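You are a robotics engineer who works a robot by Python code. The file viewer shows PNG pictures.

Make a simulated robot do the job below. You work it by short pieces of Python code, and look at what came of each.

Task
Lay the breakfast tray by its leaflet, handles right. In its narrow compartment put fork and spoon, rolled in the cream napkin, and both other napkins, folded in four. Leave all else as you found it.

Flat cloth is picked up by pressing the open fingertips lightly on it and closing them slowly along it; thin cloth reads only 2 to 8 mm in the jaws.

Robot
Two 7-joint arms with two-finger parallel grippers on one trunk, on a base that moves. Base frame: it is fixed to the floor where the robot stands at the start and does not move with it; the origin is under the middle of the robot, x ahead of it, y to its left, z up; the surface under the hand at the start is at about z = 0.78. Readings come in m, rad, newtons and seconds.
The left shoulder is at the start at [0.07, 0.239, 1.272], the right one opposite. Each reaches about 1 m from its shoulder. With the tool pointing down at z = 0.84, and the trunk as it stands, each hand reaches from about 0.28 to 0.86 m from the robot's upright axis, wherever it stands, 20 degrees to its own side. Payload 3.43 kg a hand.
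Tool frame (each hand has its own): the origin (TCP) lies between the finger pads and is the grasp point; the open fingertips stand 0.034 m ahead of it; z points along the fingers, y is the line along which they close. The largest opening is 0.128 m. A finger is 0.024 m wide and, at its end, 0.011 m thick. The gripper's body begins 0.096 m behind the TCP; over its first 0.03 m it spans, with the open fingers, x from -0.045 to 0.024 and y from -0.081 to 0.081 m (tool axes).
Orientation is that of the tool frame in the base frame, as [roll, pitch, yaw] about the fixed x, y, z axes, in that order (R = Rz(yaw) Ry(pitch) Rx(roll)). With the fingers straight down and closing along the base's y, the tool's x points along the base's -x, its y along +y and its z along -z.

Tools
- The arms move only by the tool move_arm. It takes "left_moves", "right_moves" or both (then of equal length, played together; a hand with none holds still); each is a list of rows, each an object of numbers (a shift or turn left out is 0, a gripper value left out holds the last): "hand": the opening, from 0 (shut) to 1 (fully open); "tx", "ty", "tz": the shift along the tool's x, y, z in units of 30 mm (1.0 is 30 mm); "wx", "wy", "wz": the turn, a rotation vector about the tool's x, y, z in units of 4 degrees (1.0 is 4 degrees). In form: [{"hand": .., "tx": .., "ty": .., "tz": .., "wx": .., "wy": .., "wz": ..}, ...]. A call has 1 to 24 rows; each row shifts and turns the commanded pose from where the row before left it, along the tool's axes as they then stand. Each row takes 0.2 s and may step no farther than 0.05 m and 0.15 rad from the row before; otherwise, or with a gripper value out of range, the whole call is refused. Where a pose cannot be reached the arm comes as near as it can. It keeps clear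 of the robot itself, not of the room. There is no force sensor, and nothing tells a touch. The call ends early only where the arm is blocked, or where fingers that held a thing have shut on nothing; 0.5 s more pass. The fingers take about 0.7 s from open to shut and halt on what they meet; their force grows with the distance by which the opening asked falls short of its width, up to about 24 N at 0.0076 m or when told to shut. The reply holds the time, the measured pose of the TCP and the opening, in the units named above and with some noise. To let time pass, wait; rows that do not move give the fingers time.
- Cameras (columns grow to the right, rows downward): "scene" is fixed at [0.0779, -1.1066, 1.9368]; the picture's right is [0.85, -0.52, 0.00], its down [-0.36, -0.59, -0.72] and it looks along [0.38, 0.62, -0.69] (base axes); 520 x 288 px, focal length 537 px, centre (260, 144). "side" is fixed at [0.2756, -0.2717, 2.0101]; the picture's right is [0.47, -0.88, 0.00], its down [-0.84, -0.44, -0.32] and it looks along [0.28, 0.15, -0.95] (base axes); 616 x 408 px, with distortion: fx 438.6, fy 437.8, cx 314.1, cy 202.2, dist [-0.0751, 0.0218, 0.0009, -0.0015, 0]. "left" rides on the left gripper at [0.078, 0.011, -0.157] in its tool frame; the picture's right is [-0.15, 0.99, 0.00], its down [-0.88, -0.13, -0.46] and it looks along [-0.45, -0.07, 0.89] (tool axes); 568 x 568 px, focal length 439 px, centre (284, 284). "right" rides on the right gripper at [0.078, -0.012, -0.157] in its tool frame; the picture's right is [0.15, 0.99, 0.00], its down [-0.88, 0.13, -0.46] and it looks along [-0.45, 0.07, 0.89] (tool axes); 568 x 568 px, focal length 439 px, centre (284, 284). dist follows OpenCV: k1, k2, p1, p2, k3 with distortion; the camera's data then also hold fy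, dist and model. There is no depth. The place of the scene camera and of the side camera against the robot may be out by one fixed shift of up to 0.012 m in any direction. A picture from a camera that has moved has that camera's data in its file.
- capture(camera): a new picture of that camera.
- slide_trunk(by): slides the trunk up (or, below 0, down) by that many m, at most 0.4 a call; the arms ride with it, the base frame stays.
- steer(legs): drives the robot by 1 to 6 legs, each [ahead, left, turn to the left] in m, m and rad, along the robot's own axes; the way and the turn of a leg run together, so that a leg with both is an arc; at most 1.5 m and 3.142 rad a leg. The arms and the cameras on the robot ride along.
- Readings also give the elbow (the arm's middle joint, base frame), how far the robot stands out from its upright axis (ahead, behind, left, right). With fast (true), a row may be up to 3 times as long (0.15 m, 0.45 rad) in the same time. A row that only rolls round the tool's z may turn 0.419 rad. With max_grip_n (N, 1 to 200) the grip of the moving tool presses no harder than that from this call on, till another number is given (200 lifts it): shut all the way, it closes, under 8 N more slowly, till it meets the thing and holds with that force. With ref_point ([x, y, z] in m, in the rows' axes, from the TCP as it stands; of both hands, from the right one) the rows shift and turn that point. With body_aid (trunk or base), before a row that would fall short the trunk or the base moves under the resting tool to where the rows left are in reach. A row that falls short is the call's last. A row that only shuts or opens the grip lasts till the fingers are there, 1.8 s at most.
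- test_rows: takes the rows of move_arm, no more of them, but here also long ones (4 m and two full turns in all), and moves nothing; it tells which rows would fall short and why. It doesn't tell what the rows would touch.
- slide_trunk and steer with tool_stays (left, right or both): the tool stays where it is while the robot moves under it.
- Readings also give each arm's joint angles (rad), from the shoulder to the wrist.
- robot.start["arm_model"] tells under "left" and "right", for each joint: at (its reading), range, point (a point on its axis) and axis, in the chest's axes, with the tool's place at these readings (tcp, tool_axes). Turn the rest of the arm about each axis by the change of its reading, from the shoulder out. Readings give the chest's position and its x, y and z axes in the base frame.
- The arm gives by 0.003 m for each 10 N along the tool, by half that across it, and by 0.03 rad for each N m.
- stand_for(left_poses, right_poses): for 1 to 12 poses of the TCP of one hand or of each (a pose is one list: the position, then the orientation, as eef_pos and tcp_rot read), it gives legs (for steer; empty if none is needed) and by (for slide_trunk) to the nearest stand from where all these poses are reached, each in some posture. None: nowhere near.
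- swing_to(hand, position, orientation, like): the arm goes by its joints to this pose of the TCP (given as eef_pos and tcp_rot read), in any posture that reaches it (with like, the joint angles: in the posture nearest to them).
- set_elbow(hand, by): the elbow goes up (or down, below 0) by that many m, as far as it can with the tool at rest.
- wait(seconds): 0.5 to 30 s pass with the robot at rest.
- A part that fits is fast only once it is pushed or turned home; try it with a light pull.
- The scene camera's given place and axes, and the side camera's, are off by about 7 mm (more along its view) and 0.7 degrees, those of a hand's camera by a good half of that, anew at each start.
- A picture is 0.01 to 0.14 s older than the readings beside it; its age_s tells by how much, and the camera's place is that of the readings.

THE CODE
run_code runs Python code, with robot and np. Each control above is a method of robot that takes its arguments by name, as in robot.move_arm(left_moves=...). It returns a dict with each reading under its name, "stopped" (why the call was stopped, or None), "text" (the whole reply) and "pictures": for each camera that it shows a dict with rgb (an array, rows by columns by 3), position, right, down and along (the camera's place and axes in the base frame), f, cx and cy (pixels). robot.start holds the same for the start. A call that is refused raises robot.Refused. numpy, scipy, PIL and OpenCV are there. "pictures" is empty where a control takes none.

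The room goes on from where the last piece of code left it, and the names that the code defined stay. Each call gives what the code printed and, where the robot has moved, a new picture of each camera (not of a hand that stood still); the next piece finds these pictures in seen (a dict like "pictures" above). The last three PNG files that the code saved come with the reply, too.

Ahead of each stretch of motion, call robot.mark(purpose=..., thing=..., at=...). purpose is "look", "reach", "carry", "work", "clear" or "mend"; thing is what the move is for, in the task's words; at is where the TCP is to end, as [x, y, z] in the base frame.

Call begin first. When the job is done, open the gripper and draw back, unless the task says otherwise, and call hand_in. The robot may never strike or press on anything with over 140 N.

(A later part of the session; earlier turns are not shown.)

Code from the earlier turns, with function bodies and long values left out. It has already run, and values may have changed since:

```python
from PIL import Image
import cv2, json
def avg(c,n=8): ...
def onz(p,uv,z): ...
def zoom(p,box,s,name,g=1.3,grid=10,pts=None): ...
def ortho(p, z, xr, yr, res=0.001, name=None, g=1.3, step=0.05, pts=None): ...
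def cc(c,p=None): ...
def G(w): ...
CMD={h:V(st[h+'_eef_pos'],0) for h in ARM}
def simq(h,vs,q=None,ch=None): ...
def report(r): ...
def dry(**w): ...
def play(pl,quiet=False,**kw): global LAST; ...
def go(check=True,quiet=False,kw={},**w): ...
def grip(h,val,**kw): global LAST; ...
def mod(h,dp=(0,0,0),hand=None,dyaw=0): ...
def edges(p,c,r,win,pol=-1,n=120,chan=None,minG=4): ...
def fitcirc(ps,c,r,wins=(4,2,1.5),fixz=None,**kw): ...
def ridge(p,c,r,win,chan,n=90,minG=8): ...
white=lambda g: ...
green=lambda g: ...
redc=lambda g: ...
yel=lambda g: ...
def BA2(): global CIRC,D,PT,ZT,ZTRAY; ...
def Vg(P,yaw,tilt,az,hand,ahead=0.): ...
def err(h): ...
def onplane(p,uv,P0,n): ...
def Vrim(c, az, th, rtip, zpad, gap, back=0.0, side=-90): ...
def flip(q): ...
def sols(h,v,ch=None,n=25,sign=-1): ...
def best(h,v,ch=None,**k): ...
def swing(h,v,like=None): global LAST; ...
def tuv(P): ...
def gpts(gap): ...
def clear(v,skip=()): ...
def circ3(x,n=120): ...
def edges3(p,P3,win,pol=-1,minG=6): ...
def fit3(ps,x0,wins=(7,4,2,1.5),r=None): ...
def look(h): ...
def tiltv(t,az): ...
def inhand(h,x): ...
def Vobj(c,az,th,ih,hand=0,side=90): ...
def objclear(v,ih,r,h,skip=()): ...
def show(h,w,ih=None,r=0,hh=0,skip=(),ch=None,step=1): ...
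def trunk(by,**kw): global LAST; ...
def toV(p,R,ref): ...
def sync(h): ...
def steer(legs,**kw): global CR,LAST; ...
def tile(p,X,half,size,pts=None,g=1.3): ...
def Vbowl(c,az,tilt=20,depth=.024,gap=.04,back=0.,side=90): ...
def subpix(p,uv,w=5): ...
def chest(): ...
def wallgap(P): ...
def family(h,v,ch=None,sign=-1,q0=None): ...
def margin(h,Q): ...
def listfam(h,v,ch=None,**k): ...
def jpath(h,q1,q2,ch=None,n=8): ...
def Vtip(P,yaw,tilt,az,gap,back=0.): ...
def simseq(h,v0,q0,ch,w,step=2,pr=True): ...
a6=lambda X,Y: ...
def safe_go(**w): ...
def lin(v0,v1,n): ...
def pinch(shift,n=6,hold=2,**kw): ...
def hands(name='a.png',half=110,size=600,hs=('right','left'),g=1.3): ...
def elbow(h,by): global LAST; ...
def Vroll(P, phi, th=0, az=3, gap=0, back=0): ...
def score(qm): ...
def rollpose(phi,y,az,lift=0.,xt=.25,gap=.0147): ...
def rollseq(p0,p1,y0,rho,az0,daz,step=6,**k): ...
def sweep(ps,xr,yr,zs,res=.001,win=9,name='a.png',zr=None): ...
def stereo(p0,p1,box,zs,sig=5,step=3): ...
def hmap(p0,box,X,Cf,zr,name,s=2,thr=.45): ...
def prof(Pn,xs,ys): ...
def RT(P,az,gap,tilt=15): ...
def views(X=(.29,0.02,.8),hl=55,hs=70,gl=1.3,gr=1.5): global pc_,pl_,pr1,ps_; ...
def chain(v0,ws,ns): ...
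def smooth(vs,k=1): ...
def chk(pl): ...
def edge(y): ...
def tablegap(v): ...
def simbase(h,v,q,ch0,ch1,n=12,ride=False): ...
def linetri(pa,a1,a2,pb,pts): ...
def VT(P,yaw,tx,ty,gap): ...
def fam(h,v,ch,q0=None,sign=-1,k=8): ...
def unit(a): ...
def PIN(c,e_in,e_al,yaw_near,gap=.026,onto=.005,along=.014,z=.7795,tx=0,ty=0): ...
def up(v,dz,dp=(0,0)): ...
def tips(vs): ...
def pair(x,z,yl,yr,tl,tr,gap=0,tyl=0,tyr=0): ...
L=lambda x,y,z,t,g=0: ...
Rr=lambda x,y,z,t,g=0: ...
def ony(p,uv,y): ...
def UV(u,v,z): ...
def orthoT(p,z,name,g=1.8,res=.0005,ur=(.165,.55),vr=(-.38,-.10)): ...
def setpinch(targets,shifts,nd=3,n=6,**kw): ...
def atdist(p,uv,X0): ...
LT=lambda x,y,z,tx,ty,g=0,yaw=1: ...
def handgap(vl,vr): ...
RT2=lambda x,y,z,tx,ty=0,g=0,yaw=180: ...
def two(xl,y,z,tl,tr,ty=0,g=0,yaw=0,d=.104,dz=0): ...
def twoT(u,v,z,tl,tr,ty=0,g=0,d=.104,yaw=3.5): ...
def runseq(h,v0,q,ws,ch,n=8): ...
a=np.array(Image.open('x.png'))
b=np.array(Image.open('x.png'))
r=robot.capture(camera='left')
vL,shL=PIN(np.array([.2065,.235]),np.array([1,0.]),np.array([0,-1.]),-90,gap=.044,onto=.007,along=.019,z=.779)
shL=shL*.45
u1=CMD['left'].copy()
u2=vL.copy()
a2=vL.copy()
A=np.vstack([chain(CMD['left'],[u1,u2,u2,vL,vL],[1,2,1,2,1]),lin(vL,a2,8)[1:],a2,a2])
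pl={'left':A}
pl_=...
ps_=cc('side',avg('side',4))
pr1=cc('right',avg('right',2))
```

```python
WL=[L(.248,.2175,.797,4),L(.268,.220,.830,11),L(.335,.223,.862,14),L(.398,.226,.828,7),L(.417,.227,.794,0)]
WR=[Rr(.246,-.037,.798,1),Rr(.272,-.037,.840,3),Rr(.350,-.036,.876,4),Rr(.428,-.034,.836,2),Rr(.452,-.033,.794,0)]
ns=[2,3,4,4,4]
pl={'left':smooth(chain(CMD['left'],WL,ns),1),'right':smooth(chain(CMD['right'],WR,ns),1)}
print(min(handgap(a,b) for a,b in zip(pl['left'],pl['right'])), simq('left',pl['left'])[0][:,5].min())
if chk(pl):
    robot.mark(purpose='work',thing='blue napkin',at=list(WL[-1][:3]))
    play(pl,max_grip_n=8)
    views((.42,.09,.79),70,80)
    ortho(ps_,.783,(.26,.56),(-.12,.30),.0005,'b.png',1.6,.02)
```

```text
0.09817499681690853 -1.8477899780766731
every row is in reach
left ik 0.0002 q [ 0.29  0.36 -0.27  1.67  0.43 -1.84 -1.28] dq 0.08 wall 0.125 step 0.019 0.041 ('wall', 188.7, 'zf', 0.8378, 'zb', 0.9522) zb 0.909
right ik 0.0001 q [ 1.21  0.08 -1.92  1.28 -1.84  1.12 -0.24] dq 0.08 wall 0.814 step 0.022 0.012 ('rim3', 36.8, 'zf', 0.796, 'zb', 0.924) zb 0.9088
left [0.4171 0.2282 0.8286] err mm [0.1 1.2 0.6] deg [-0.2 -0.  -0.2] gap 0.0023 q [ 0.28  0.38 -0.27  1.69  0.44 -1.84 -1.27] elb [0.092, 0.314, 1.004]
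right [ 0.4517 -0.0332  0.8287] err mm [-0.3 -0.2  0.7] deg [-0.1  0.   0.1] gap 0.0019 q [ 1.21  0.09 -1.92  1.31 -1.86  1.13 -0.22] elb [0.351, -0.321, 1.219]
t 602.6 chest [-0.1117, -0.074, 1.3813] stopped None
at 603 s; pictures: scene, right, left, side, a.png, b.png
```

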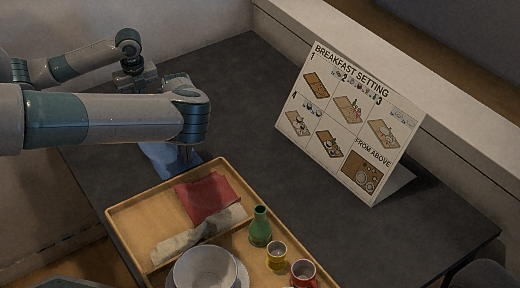

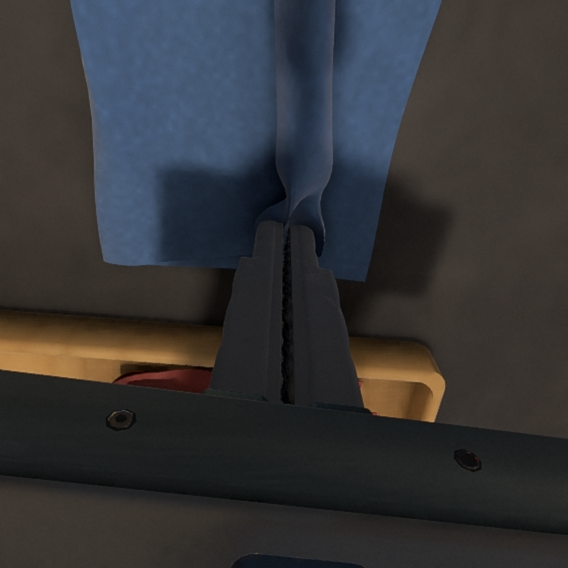

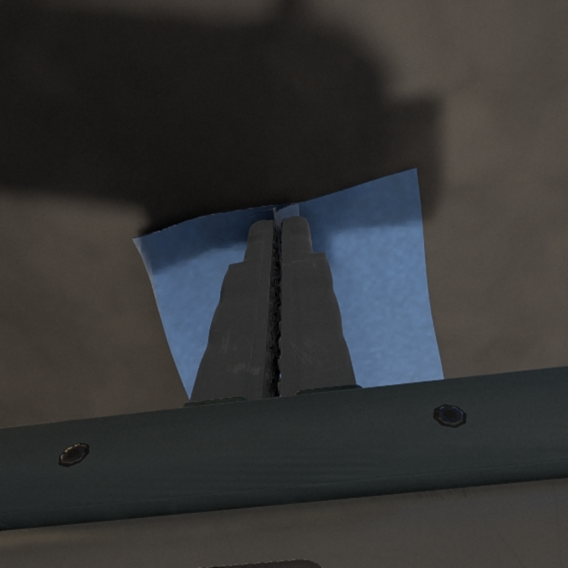

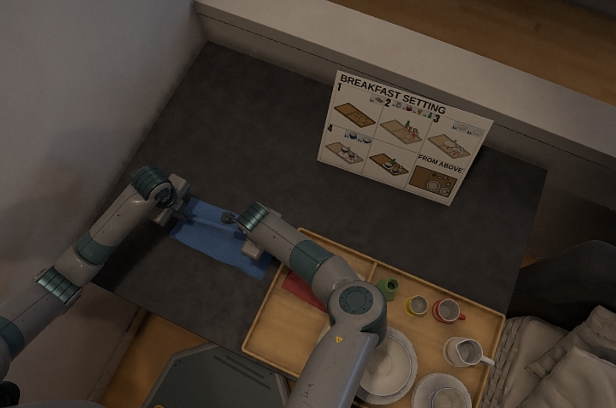

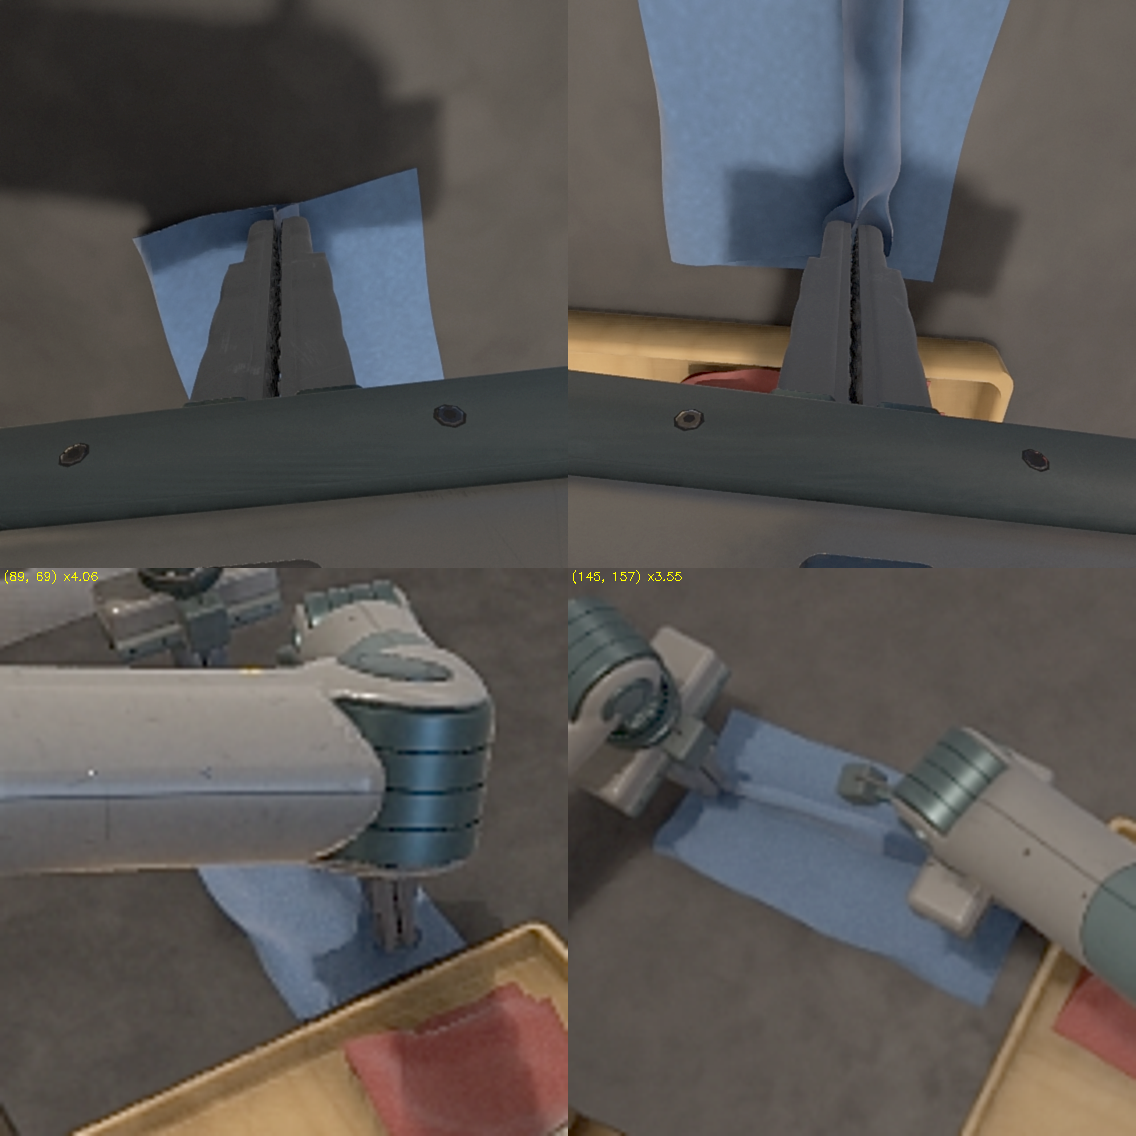

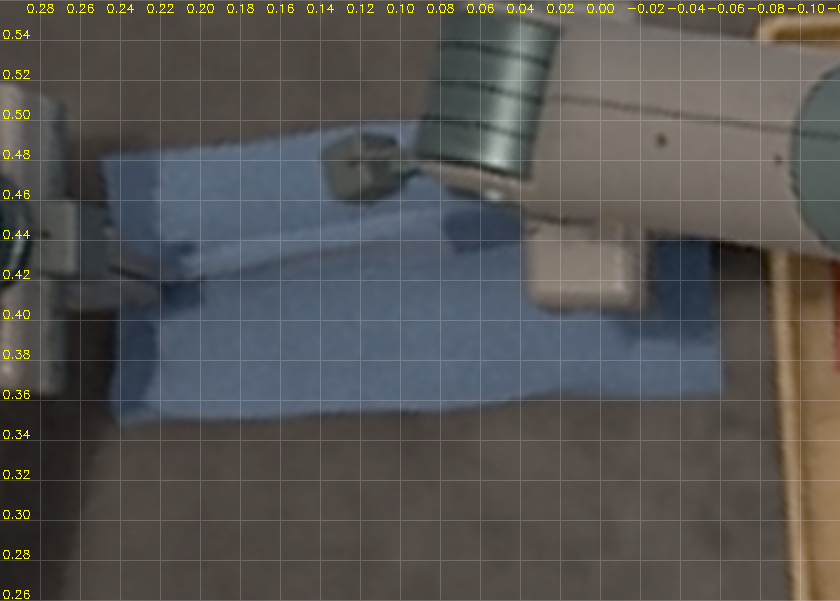

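```python
WL=[L(.392,.226,.830,6),L(.345,.223,.874,13),L(.318,.222,.868,13),L(.355,.2245,.831,7),L(.392,.227,.794,0)]
WR=[Rr(.422,-.034,.836,2),Rr(.368,-.036,.892,4),Rr(.343,-.036,.890,4),Rr(.3915,-.0345,.842,2),Rr(.440,-.033,.794,0)]
ns=[2,3,2,4,4]
pl={'left':chain(CMD['left'],WL,ns),'right':chain(CMD['right'],WR,ns)}
for h in pl: pl[h][:7]=smooth(pl[h][:7],1)
print(min(handgap(a,b) for a,b in zip(pl['left'],pl['right'])), simq('left',pl['left'])[0][:,5].min())
if chk(pl):
    robot.mark(purpose='mend',thing='blue napkin',at=list(WL[-1][:3]))
    play(pl,max_grip_n=8)
    views((.42,.09,.79),70,80)
    ortho(ps_,.783,(.26,.56),(-.12,.30),.0005,'b.png',1.6,.02)
```

```text
0.10516178012947479 -1.8865694743870738
every row is in reach
left ik 0.0 q [ 0.23  0.38 -0.27  1.75  0.44 -1.86 -1.25] dq 0.12 wall 0.125 step 0.023 0.052 ('wall', 189.2, 'zf', 0.8676, 'zb', 0.9803) zb 0.924
right ik 0.0 q [ 1.21  0.09 -1.93  1.34 -1.87  1.12 -0.19] dq 0.12 wall 0.816 step 0.026 0.017 ('rim3', 36.8, 'zf', 0.796, 'zb', 0.924) zb 0.924
left [0.392  0.228  0.8281] err mm [0.  1.  0.1] deg [-0.3  0.1  0. ] gap 0.0023 q [ 0.22  0.38 -0.25  1.76  0.44 -1.86 -1.26] elb [0.069, 0.316, 0.998]
right [ 0.4396 -0.0327  0.8293] err mm [-0.4  0.3  1.3] deg [ 0.  -0.2  0.1] gap 0.0019 q [ 1.21  0.1  -1.92  1.35 -1.88  1.13 -0.18] elb [0.351, -0.324, 1.219]
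t 606.1 chest [-0.1123, -0.0741, 1.3822] stopped None
at 606 s; pictures: scene, right, left, side, a.png, b.png
```

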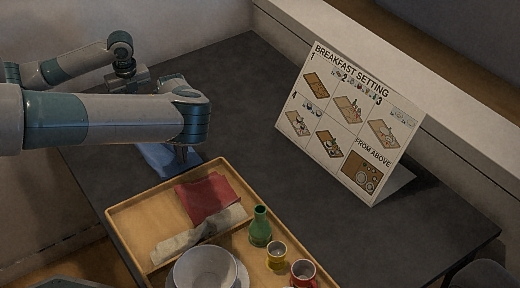

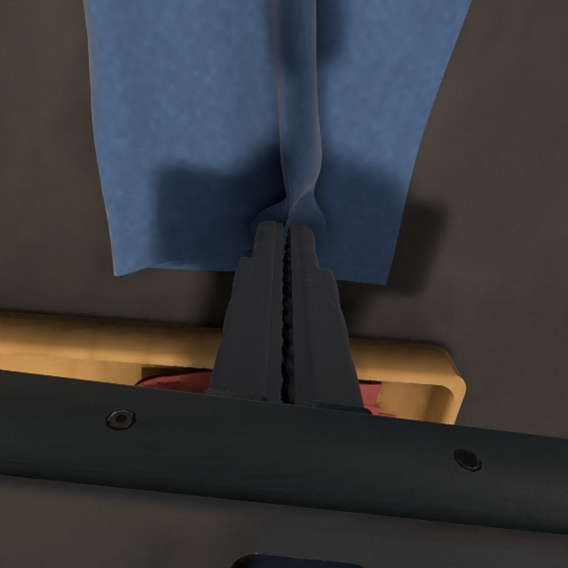

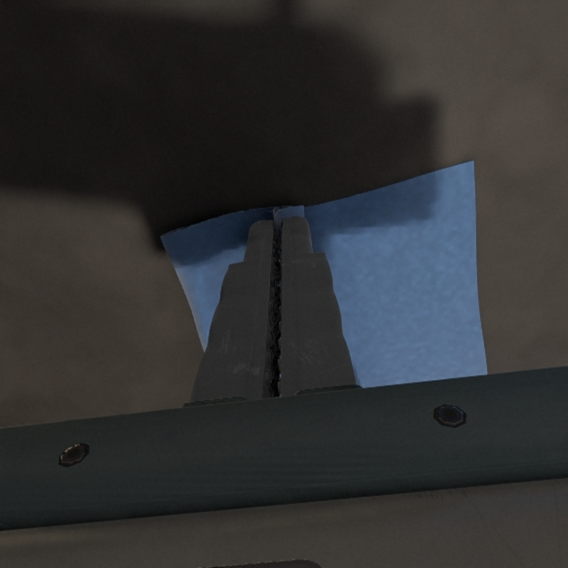

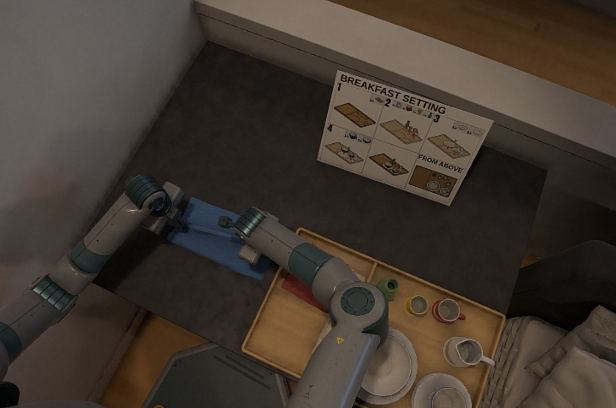

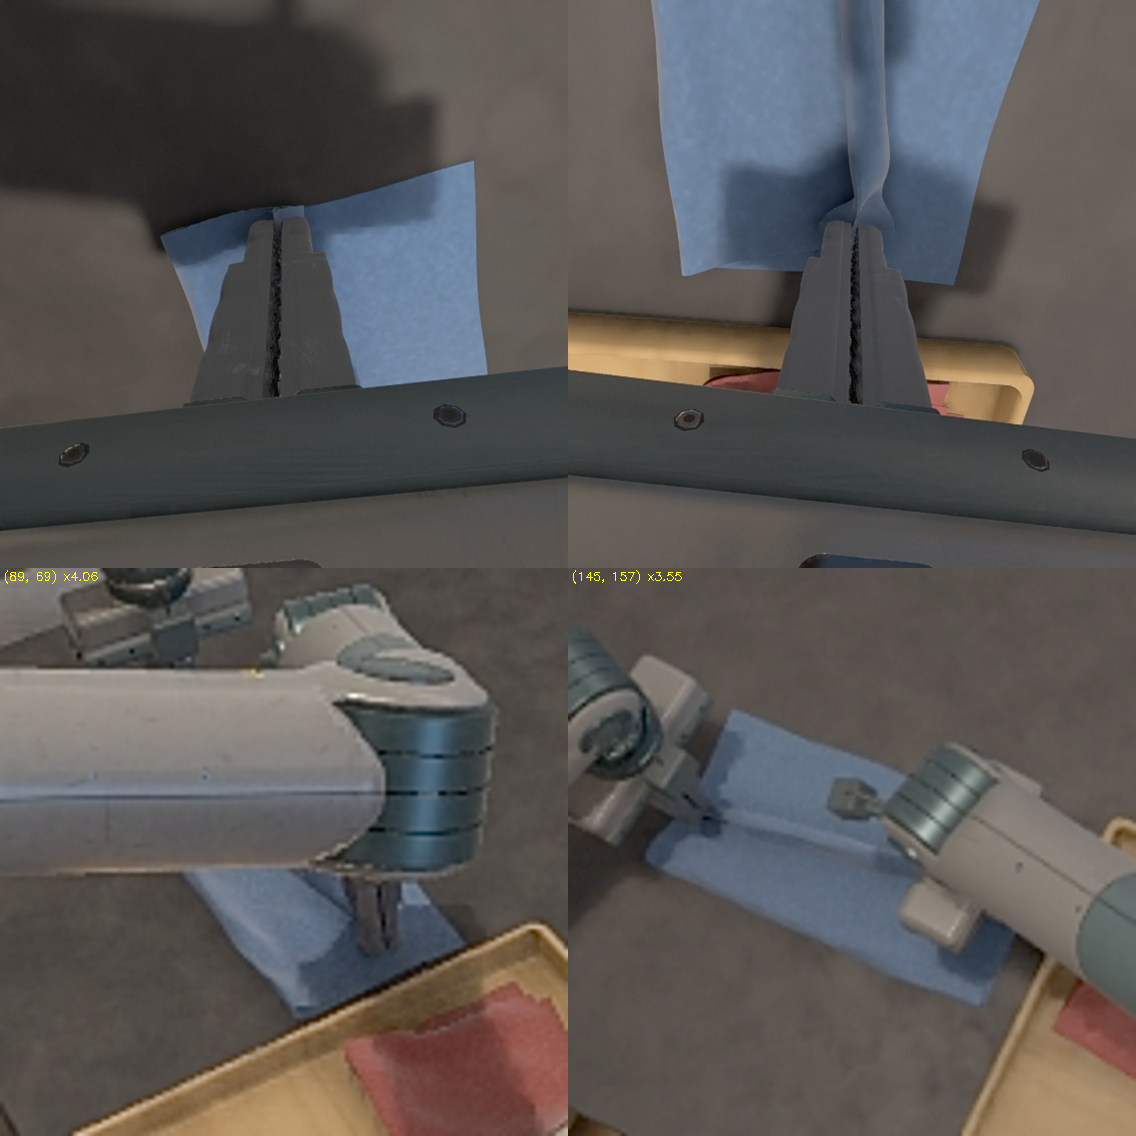

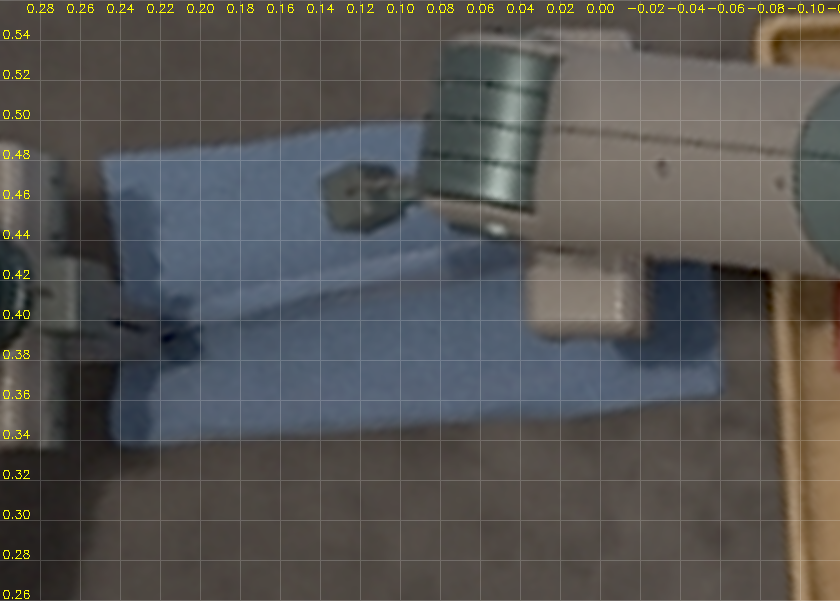

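```python
WL=[L(.396,.227,.7925,0,.012),L(.410,.227,.791,0,.032),L(.470,.229,.790,0,.032),L(.480,.226,.825,4,.034)]
WR=[Rr(.444,-.033,.7925,0,.012),Rr(.457,-.033,.791,0,.032),Rr(.497,-.033,.790,0,.032),Rr(.505,-.035,.828,0,.034)]
ns=[2,2,5,2]
pl={'left':chain(CMD['left'],WL,ns),'right':chain(CMD['right'],WR,ns)}
if chk(pl):
    robot.mark(purpose='work',thing='blue napkin',at=list(WL[-1][:3]))
    play(pl,max_grip_n=8)
    views((.42,.09,.79),70,80)
    ortho(ps_,.783,(.26,.56),(-.12,.30),.0005,'b.png',1.6,.02)
```

```text
every row is in reach
left ik 0.0002 q [ 0.4   0.34 -0.28  1.59  0.42 -1.81 -1.3 ] dq 0.06 wall 0.164 step 0.018 0.035 ('wall', 191.6, 'zf', 0.796, 'zb', 0.924) zb 0.92
right ik 0.0002 q [ 1.25  0.06 -1.86  1.15 -1.76  1.16 -0.39] dq 0.04 wall 0.794 step 0.019 0.0 ('rim3', 31.9, 'zf', 0.811, 'zb', 0.939) zb 0.92
left [0.4774 0.2271 0.8583] err mm [-0.2  1.1 -0.6] deg [-0.2  0.1  0. ] gap 0.0321 q [ 0.39  0.35 -0.27  1.6   0.43 -1.82 -1.3 ] elb [0.136, 0.304, 1.019]
right [ 0.5054 -0.0349  0.8625] err mm [0.4 0.1 0.5] deg [ 0.  -0.   0.1] gap 0.0347 q [ 1.25  0.07 -1.86  1.18 -1.76  1.17 -0.38] elb [0.359, -0.311, 1.238]
t 609.7 chest [-0.1115, -0.074, 1.3812] stopped None
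at 610 s; pictures: scene, right, left, side, a.png, b.png
```

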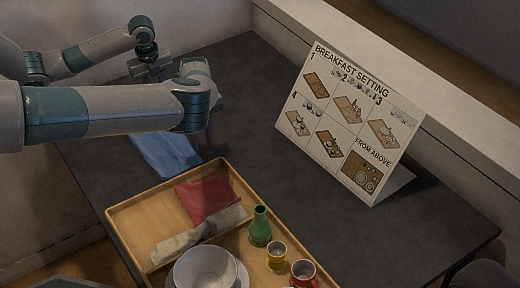

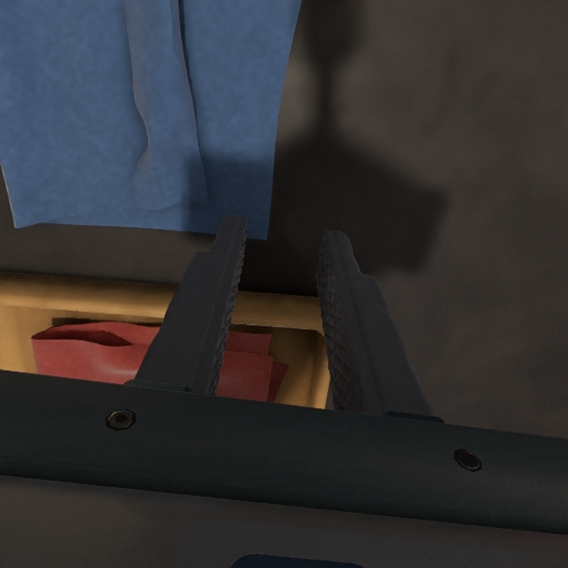

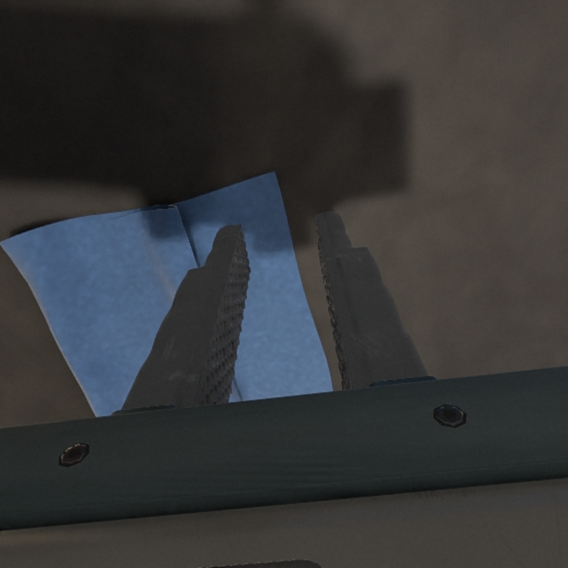

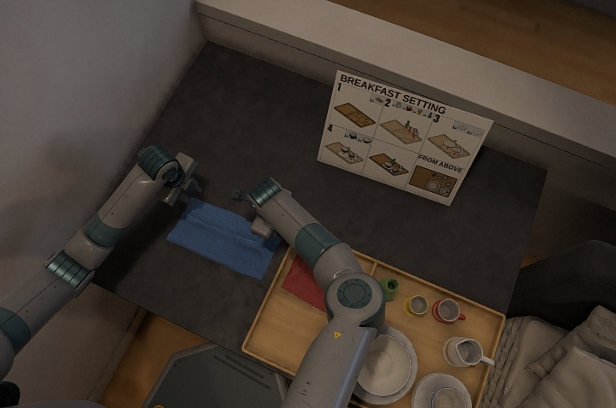

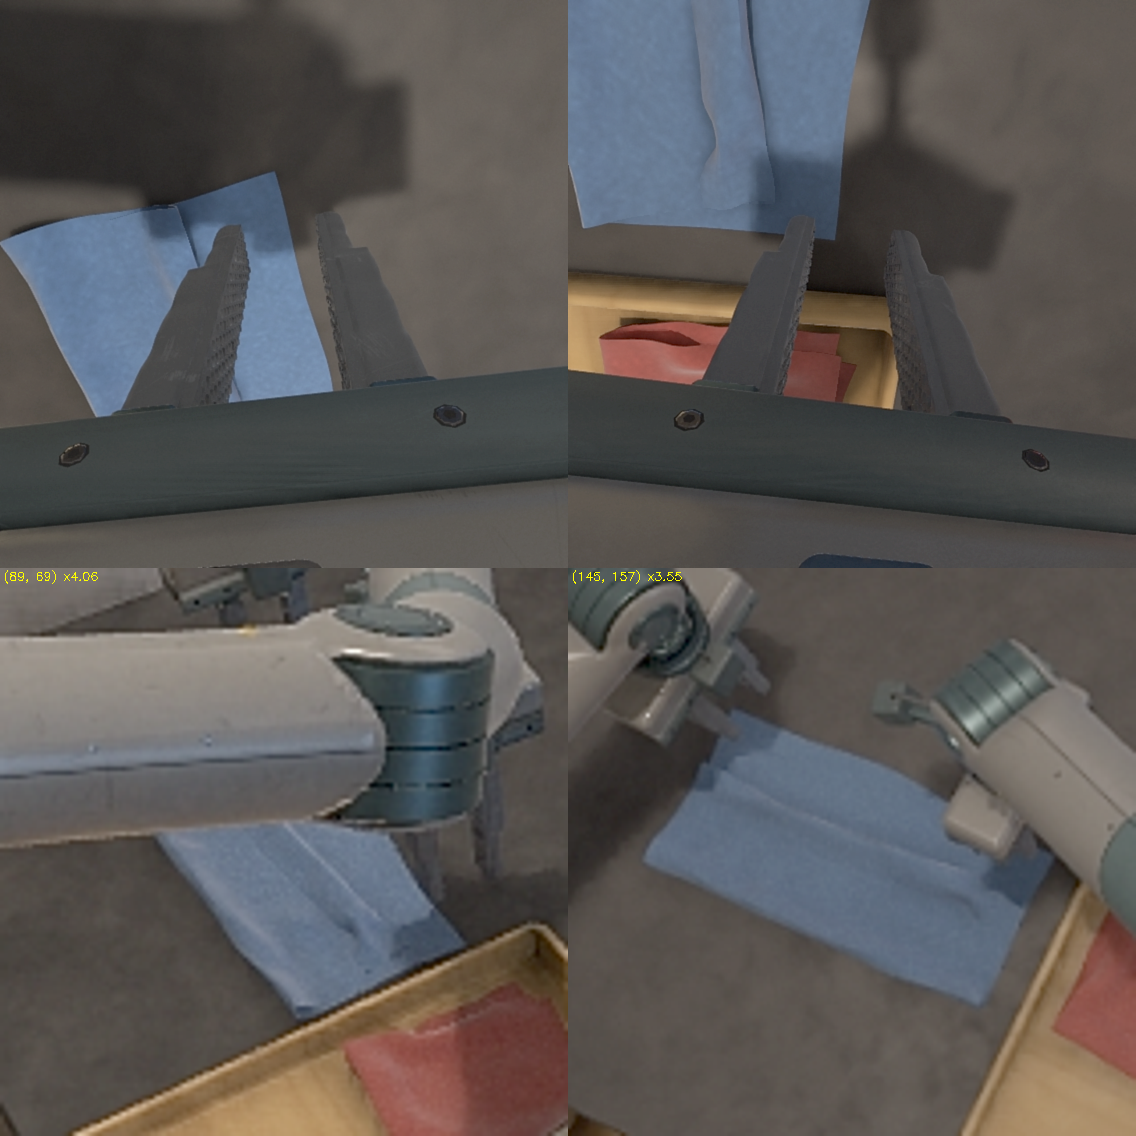

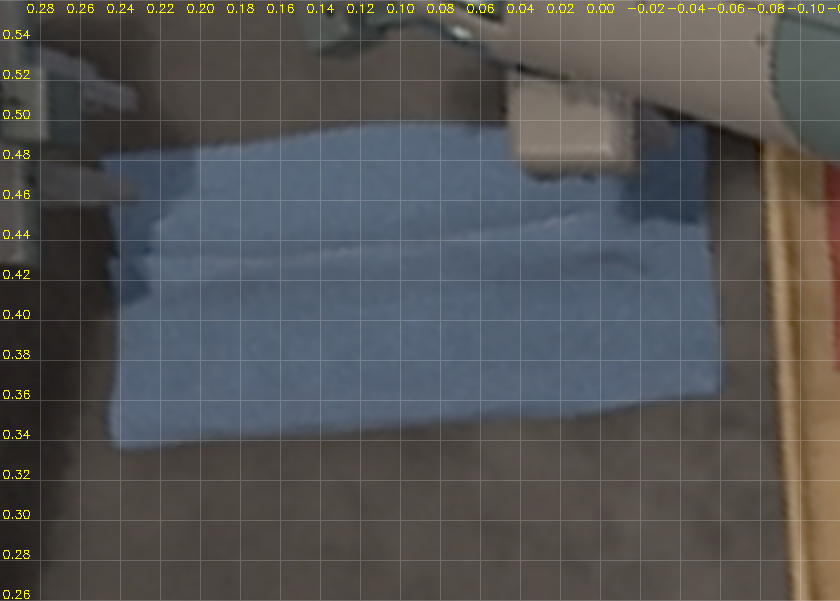

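```python
pl_=cc('left',avg('left',6)); pr1=cc('right',avg('right',6)); pc_=cc('scene',avg('scene',8))
zoom(pl_,(90,160,290,420),3.6,'x.png',2.0,grid=20); a=np.array(Image.open('x.png'))
zoom(pr1,(80,0,280,260),3.6,'x.png',2.0,grid=20); b=np.array(Image.open('x.png'))
Image.fromarray(np.hstack([a,b])).save('a.png')
zoom(pc_,(125,125,215,190),12,'b.png',2.0,grid=10)
```

```text
at 610 s; pictures: x.png, a.png, b.png
```

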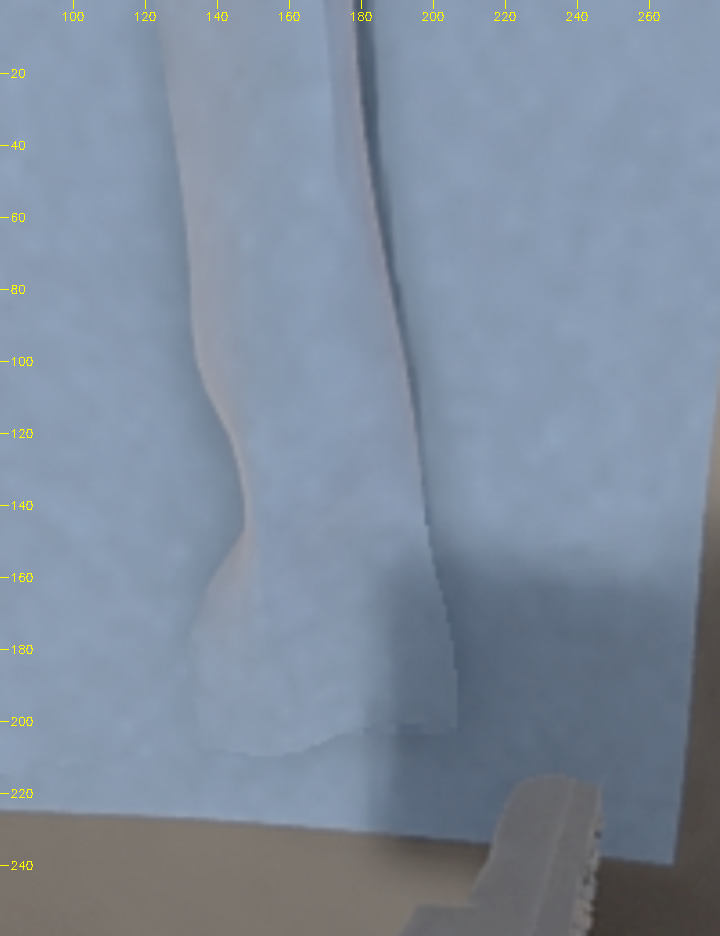

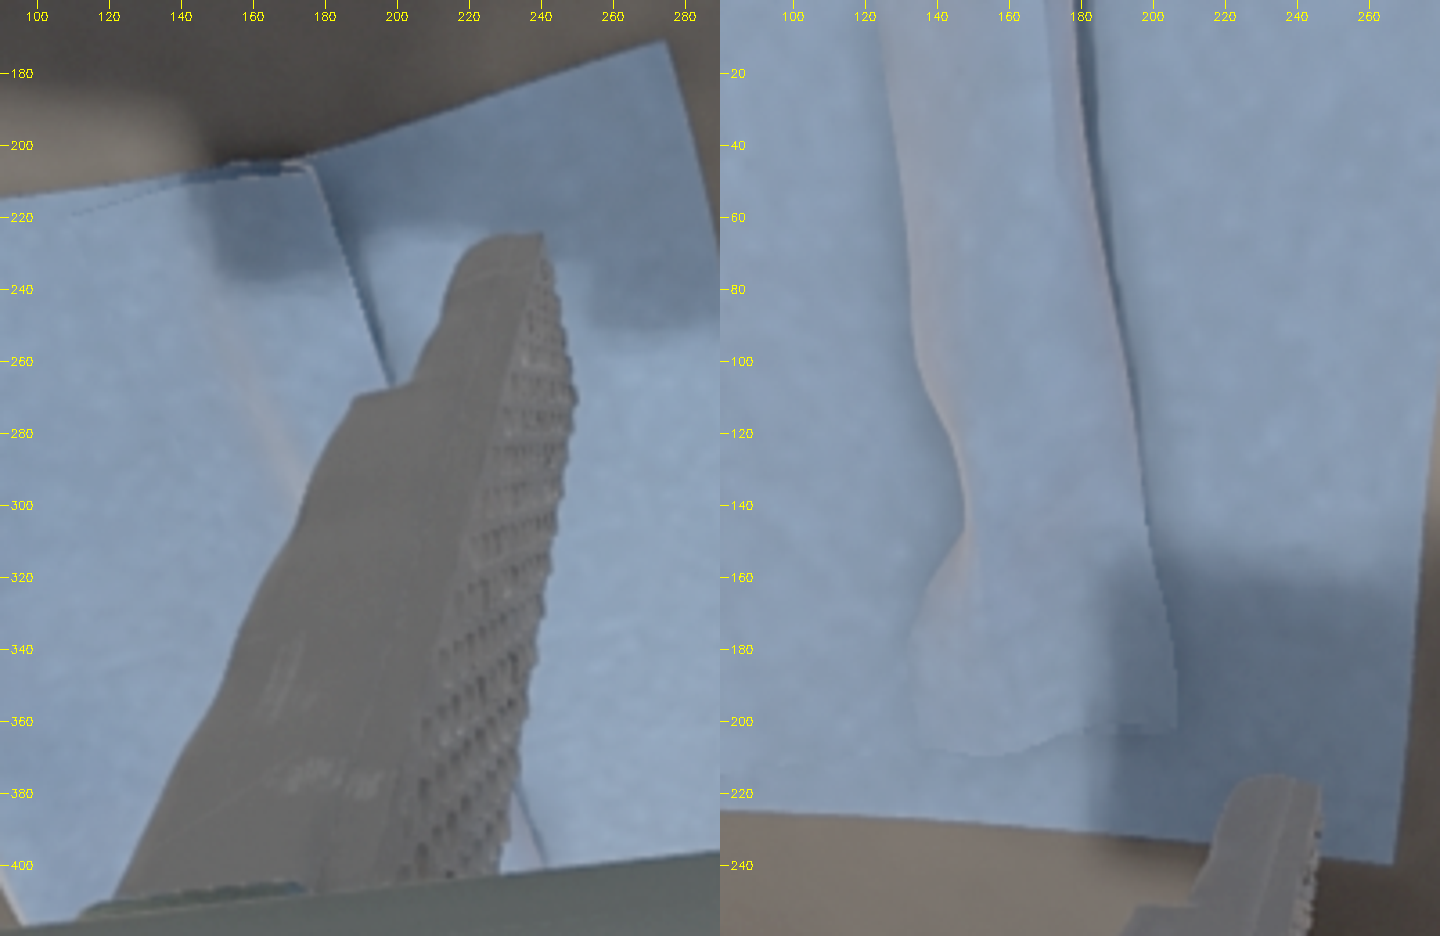

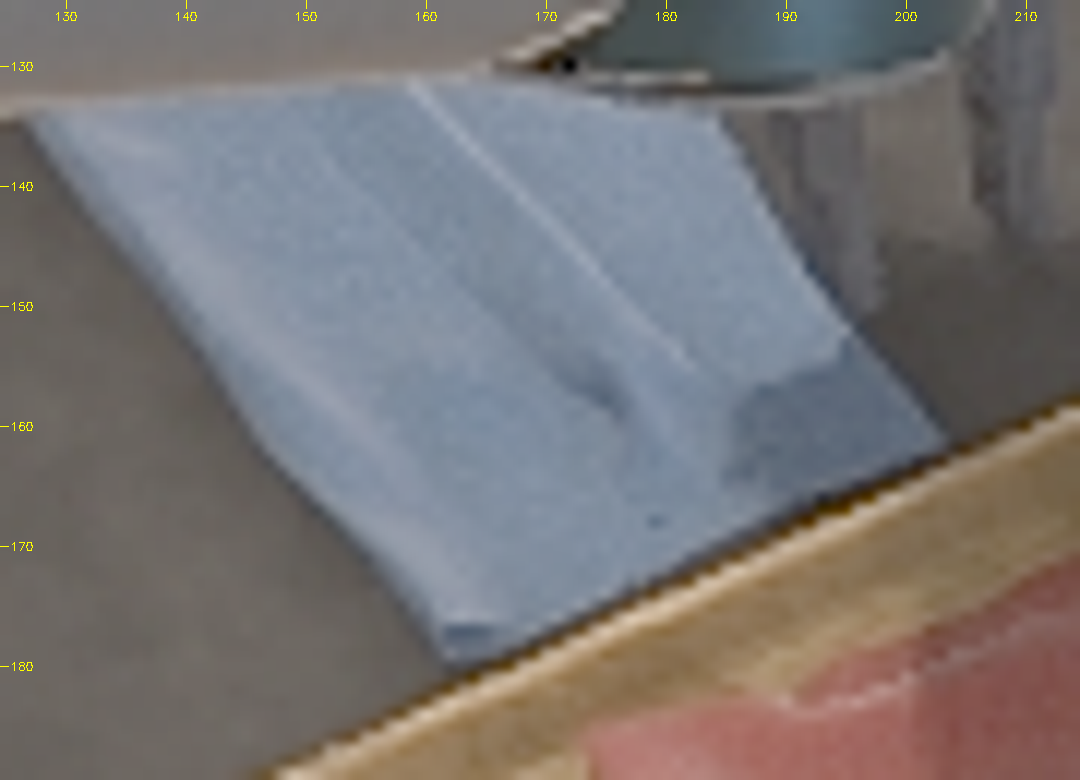

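```python
WL=[L(.405,.208,.815,3,.014),L(.384,.205,.797,0,.014),L(.390,.205,.7848,0,.014),L(.492,.207,.7848,0,.014),L(.498,.207,.815,3,.02)]
WR=[Rr(.440,-.020,.815,0,.014),Rr(.418,-.018,.797,0,.014),Rr(.422,-.018,.7843,0,.014),Rr(.510,-.018,.7843,0,.014),Rr(.514,-.022,.818,0,.02)]
ns=[3,2,2,9,2]
pl={'left':chain(CMD['left'],WL,ns),'right':chain(CMD['right'],WR,ns)}
print(min(handgap(a,b) for a,b in zip(pl['left'],pl['right'])))
if chk(pl):
    robot.mark(purpose='mend',thing='blue napkin',at=list(WL[-1][:3]))
    play(pl,max_grip_n=8)
    views((.42,.09,.79),70,80)
    ortho(ps_,.783,(.26,.56),(-.12,.30),.0005,'b.png',1.6,.02)
```

```text
0.0682096950586938
every row is in reach
left ik 0.0002 q [ 0.45  0.3  -0.31  1.49  0.4  -1.79 -1.3 ] dq 0.08 wall 0.172 step 0.026 0.026 ('wall', 196.9, 'zf', 0.8251, 'zb', 0.9502) zb 0.9148
right ik 0.0002 q [ 1.23  0.01 -1.86  1.06 -1.75  1.16 -0.44] dq 0.07 wall 0.769 step 0.023 0.0 ('rim3', 37.1, 'zf', 0.83, 'zb', 0.958) zb 0.9143
left [0.4963 0.2072 0.8485] err mm [ 0.1  0.2 -0.5] deg [0.1 0.1 0. ] gap 0.0199 q [ 0.44  0.31 -0.31  1.51  0.4  -1.79 -1.29] elb [0.157, 0.285, 1.025]
right [ 0.5141 -0.0219  0.8526] err mm [0.1 0.1 0.6] deg [-0.1 -0.1  0.1] gap 0.0202 q [ 1.24  0.02 -1.87  1.08 -1.74  1.15 -0.42] elb [0.355, -0.289, 1.233]
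t 614.1 chest [-0.1111, -0.074, 1.382] stopped None
at 614 s; pictures: scene, right, left, side, a.png, b.png
```

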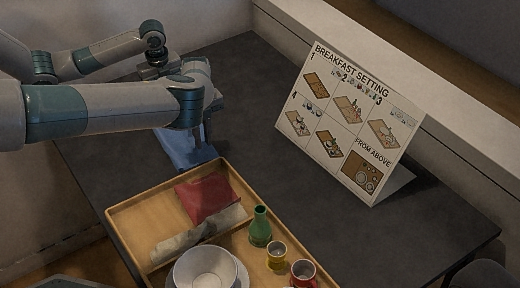

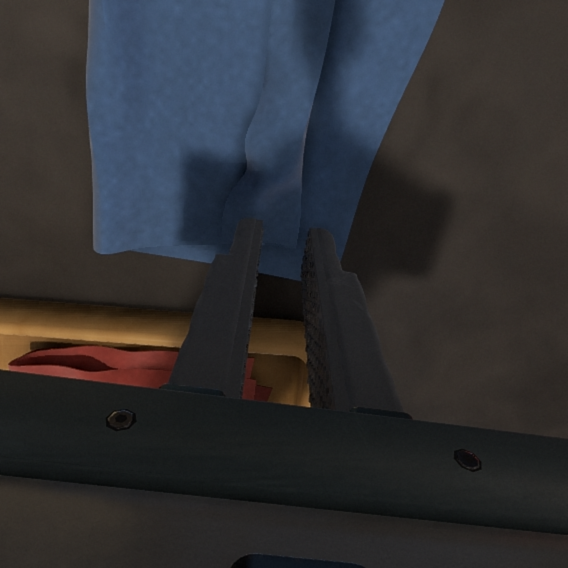

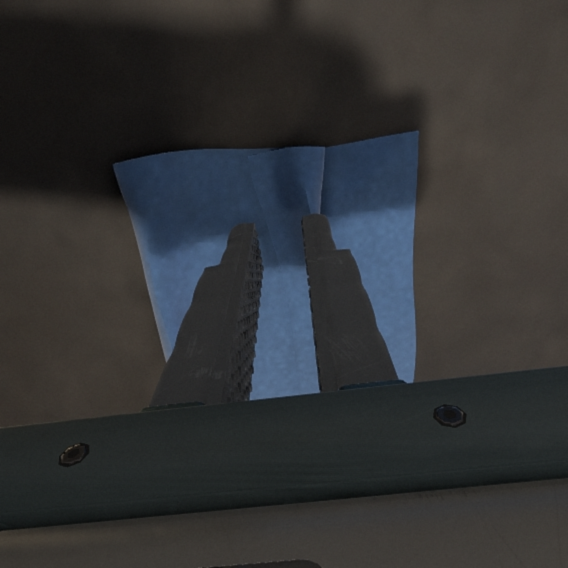

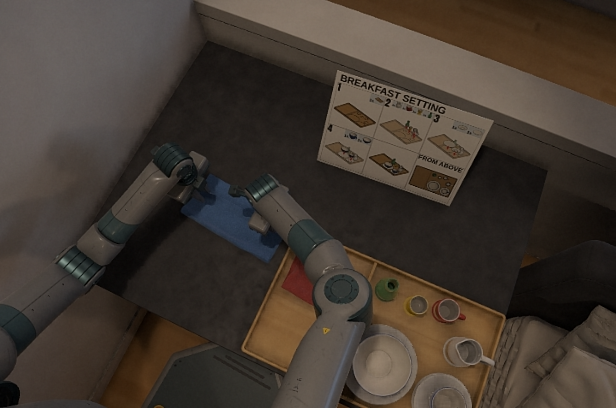

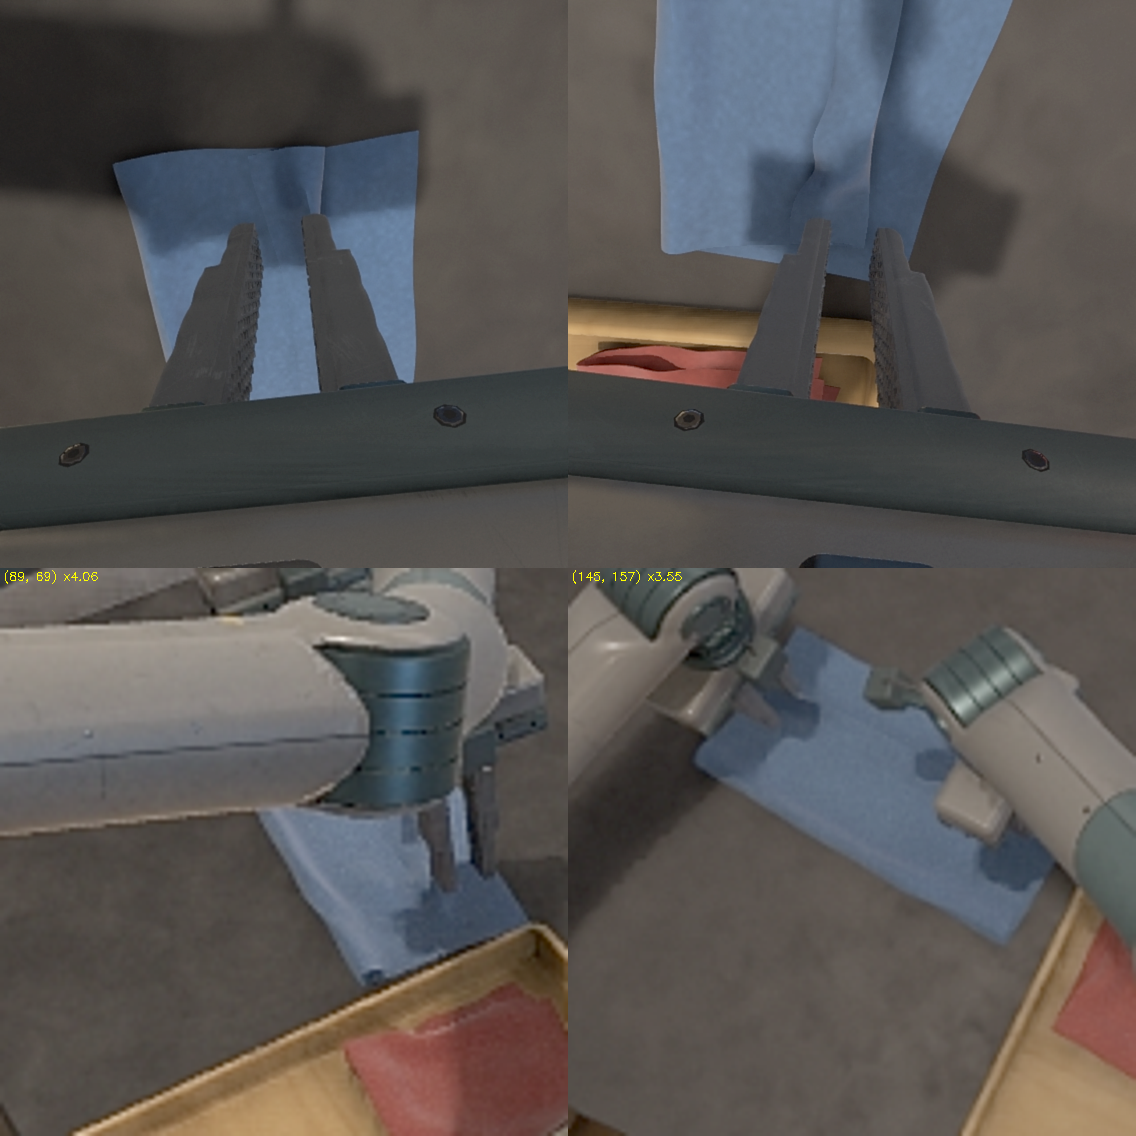

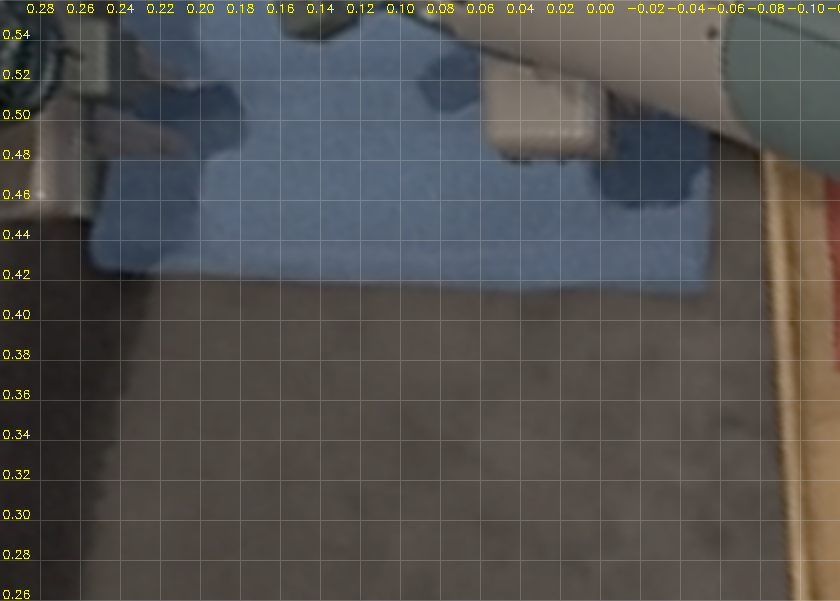

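```python
pl_=cc('left',avg('left',8)); pr1=cc('right',avg('right',8)); ps_=cc('side',avg('side',6))
def enh(p,z,xr,yr,res,name,step=.01,k=3.0,g=1.6):
    raw=ortho(p,z,xr,yr,res,None,g).astype(np.float32)
    bl=cv2.GaussianBlur(raw,(0,0),14); sm=cv2.GaussianBlur(raw,(0,0),1.3)
    a=np.clip(bl*.6+60+(sm-bl)*k,0,255).astype(np.uint8); b=a.copy()
    for x in np.arange(np.ceil(xr[0]/step)*step,xr[1],step):
        r=int(round((xr[1]-x)/res)); cv2.line(b,(0,r),(b.shape[1],r),(255,255,255),1)
    for y in np.arange(np.ceil(yr[0]/step)*step,yr[1],step):
        c=int(round((yr[1]-y)/res)); cv2.line(b,(c,0),(c,b.shape[0]),(255,255,255),1)
    a=cv2.addWeighted(a,.9,b,.1,0)
    for x in np.arange(np.ceil(xr[0]/step)*step,xr[1],step): cv2.putText(a,'%.2f'%x,(2,int(round((xr[1]-x)/res))-2),0,.4,(255,255,0),1)
    for y in np.arange(np.ceil(yr[0]/step)*step,yr[1],step*2): cv2.putText(a,'%.2f'%y,(int(round((yr[1]-y)/res))-14,12),0,.4,(255,255,0),1)
    if name: Image.fromarray(a).save(name)
    return a
a=enh(pl_,.784,(.40,.60),(.10,.28),.00025,None); b=enh(pr1,.784,(.40,.60),(-.07,.13),.00025,None)
Image.fromarray(np.hstack([a[:800],b[:800]])).save('a.png')
```

```text
at 614 s; pictures: a.png
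```

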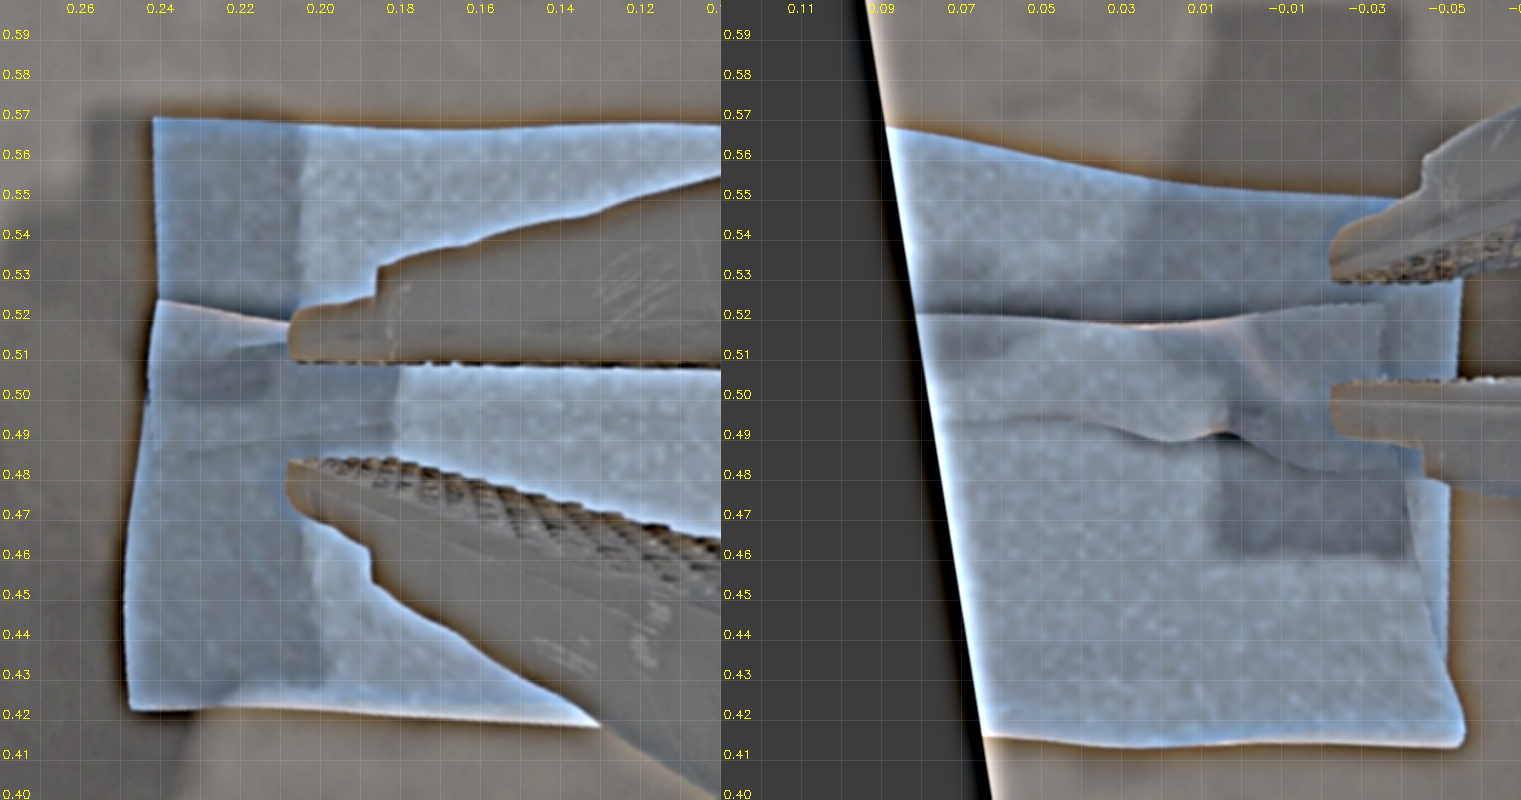

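```python
def SP(F,xn,y,gap,zn=.7811,D=.0015):  # xn: inner face of the near finger
    return F(xn+gap/2,y,zn+D/2,np.degrees(np.arcsin(D/(gap+.008))),gap)
def spread(F,xn,y,g0,g1,n,**k): return np.array([SP(F,xn,y,g,**k) for g in np.linspace(g0,g1,n+1)])
XL,YL,XR,YR_=.4775,.218,.4725,-.020
sl=spread(L,XL,YL,.014,.044,4); sr=spread(Rr,XR,YR_,.014,.044,4)
pl={'left':np.vstack([chain(CMD['left'],[up(sl[0],.012),sl[0],sl[0]],[2,2,1]),sl[1:]]),'right':np.vstack([chain(CMD['right'],[up(sr[0],.012),sr[0],sr[0]],[2,2,1]),sr[1:]])}
print(min(handgap(a,b) for a,b in zip(pl['left'],pl['right'])))
if chk(pl):
    robot.mark(purpose='mend',thing='blue napkin',at=list(sl[-1][:3]))
    play(pl,max_grip_n=20)
    pl_=cc('left',avg('left',6)); pr1=cc('right',avg('right',6))
    a=enh(pl_,.784,(.40,.60),(.12,.28),.00025,None); b=enh(pr1,.784,(.40,.60),(-.07,.11),.00025,None)
    Image.fromarray(np.hstack([a[:800],b[:800]])).save('a.png')
```

```text
0.0741280237316339
every row is in reach
left ik 0.0001 q [ 0.45  0.3  -0.32  1.39  0.4  -1.71 -1.33] dq 0.03 wall 0.19 step 0.014 0.017 ('wall', 205.2, 'zf', 0.7947, 'zb', 0.9192) zb 0.9072
right ik 0.0002 q [ 1.19  0.01 -1.91  1.09 -1.81  1.09 -0.36] dq 0.1 wall 0.782 step 0.022 0.034 ('rim3', 44.8, 'zf', 0.82, 'zb', 0.948) zb 0.9072
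left [0.4982 0.2184 0.8166] err mm [-0.3  0.4  0.8] deg [-0.   0.1  0.1] gap 0.0441 q [ 0.45  0.31 -0.32  1.4   0.41 -1.72 -1.33] elb [0.158, 0.286, 1.026]
right [ 0.4935 -0.02    0.8169] err mm [-0.   0.   1.1] deg [-0.2 -0.   0. ] gap 0.0441 q [ 1.19  0.01 -1.91  1.1  -1.82  1.1  -0.35] elb [0.347, -0.287, 1.212]
t 616.5 chest [-0.1121, -0.0742, 1.382] stopped None
at 616 s; pictures: scene, right, left, side, a.png
```

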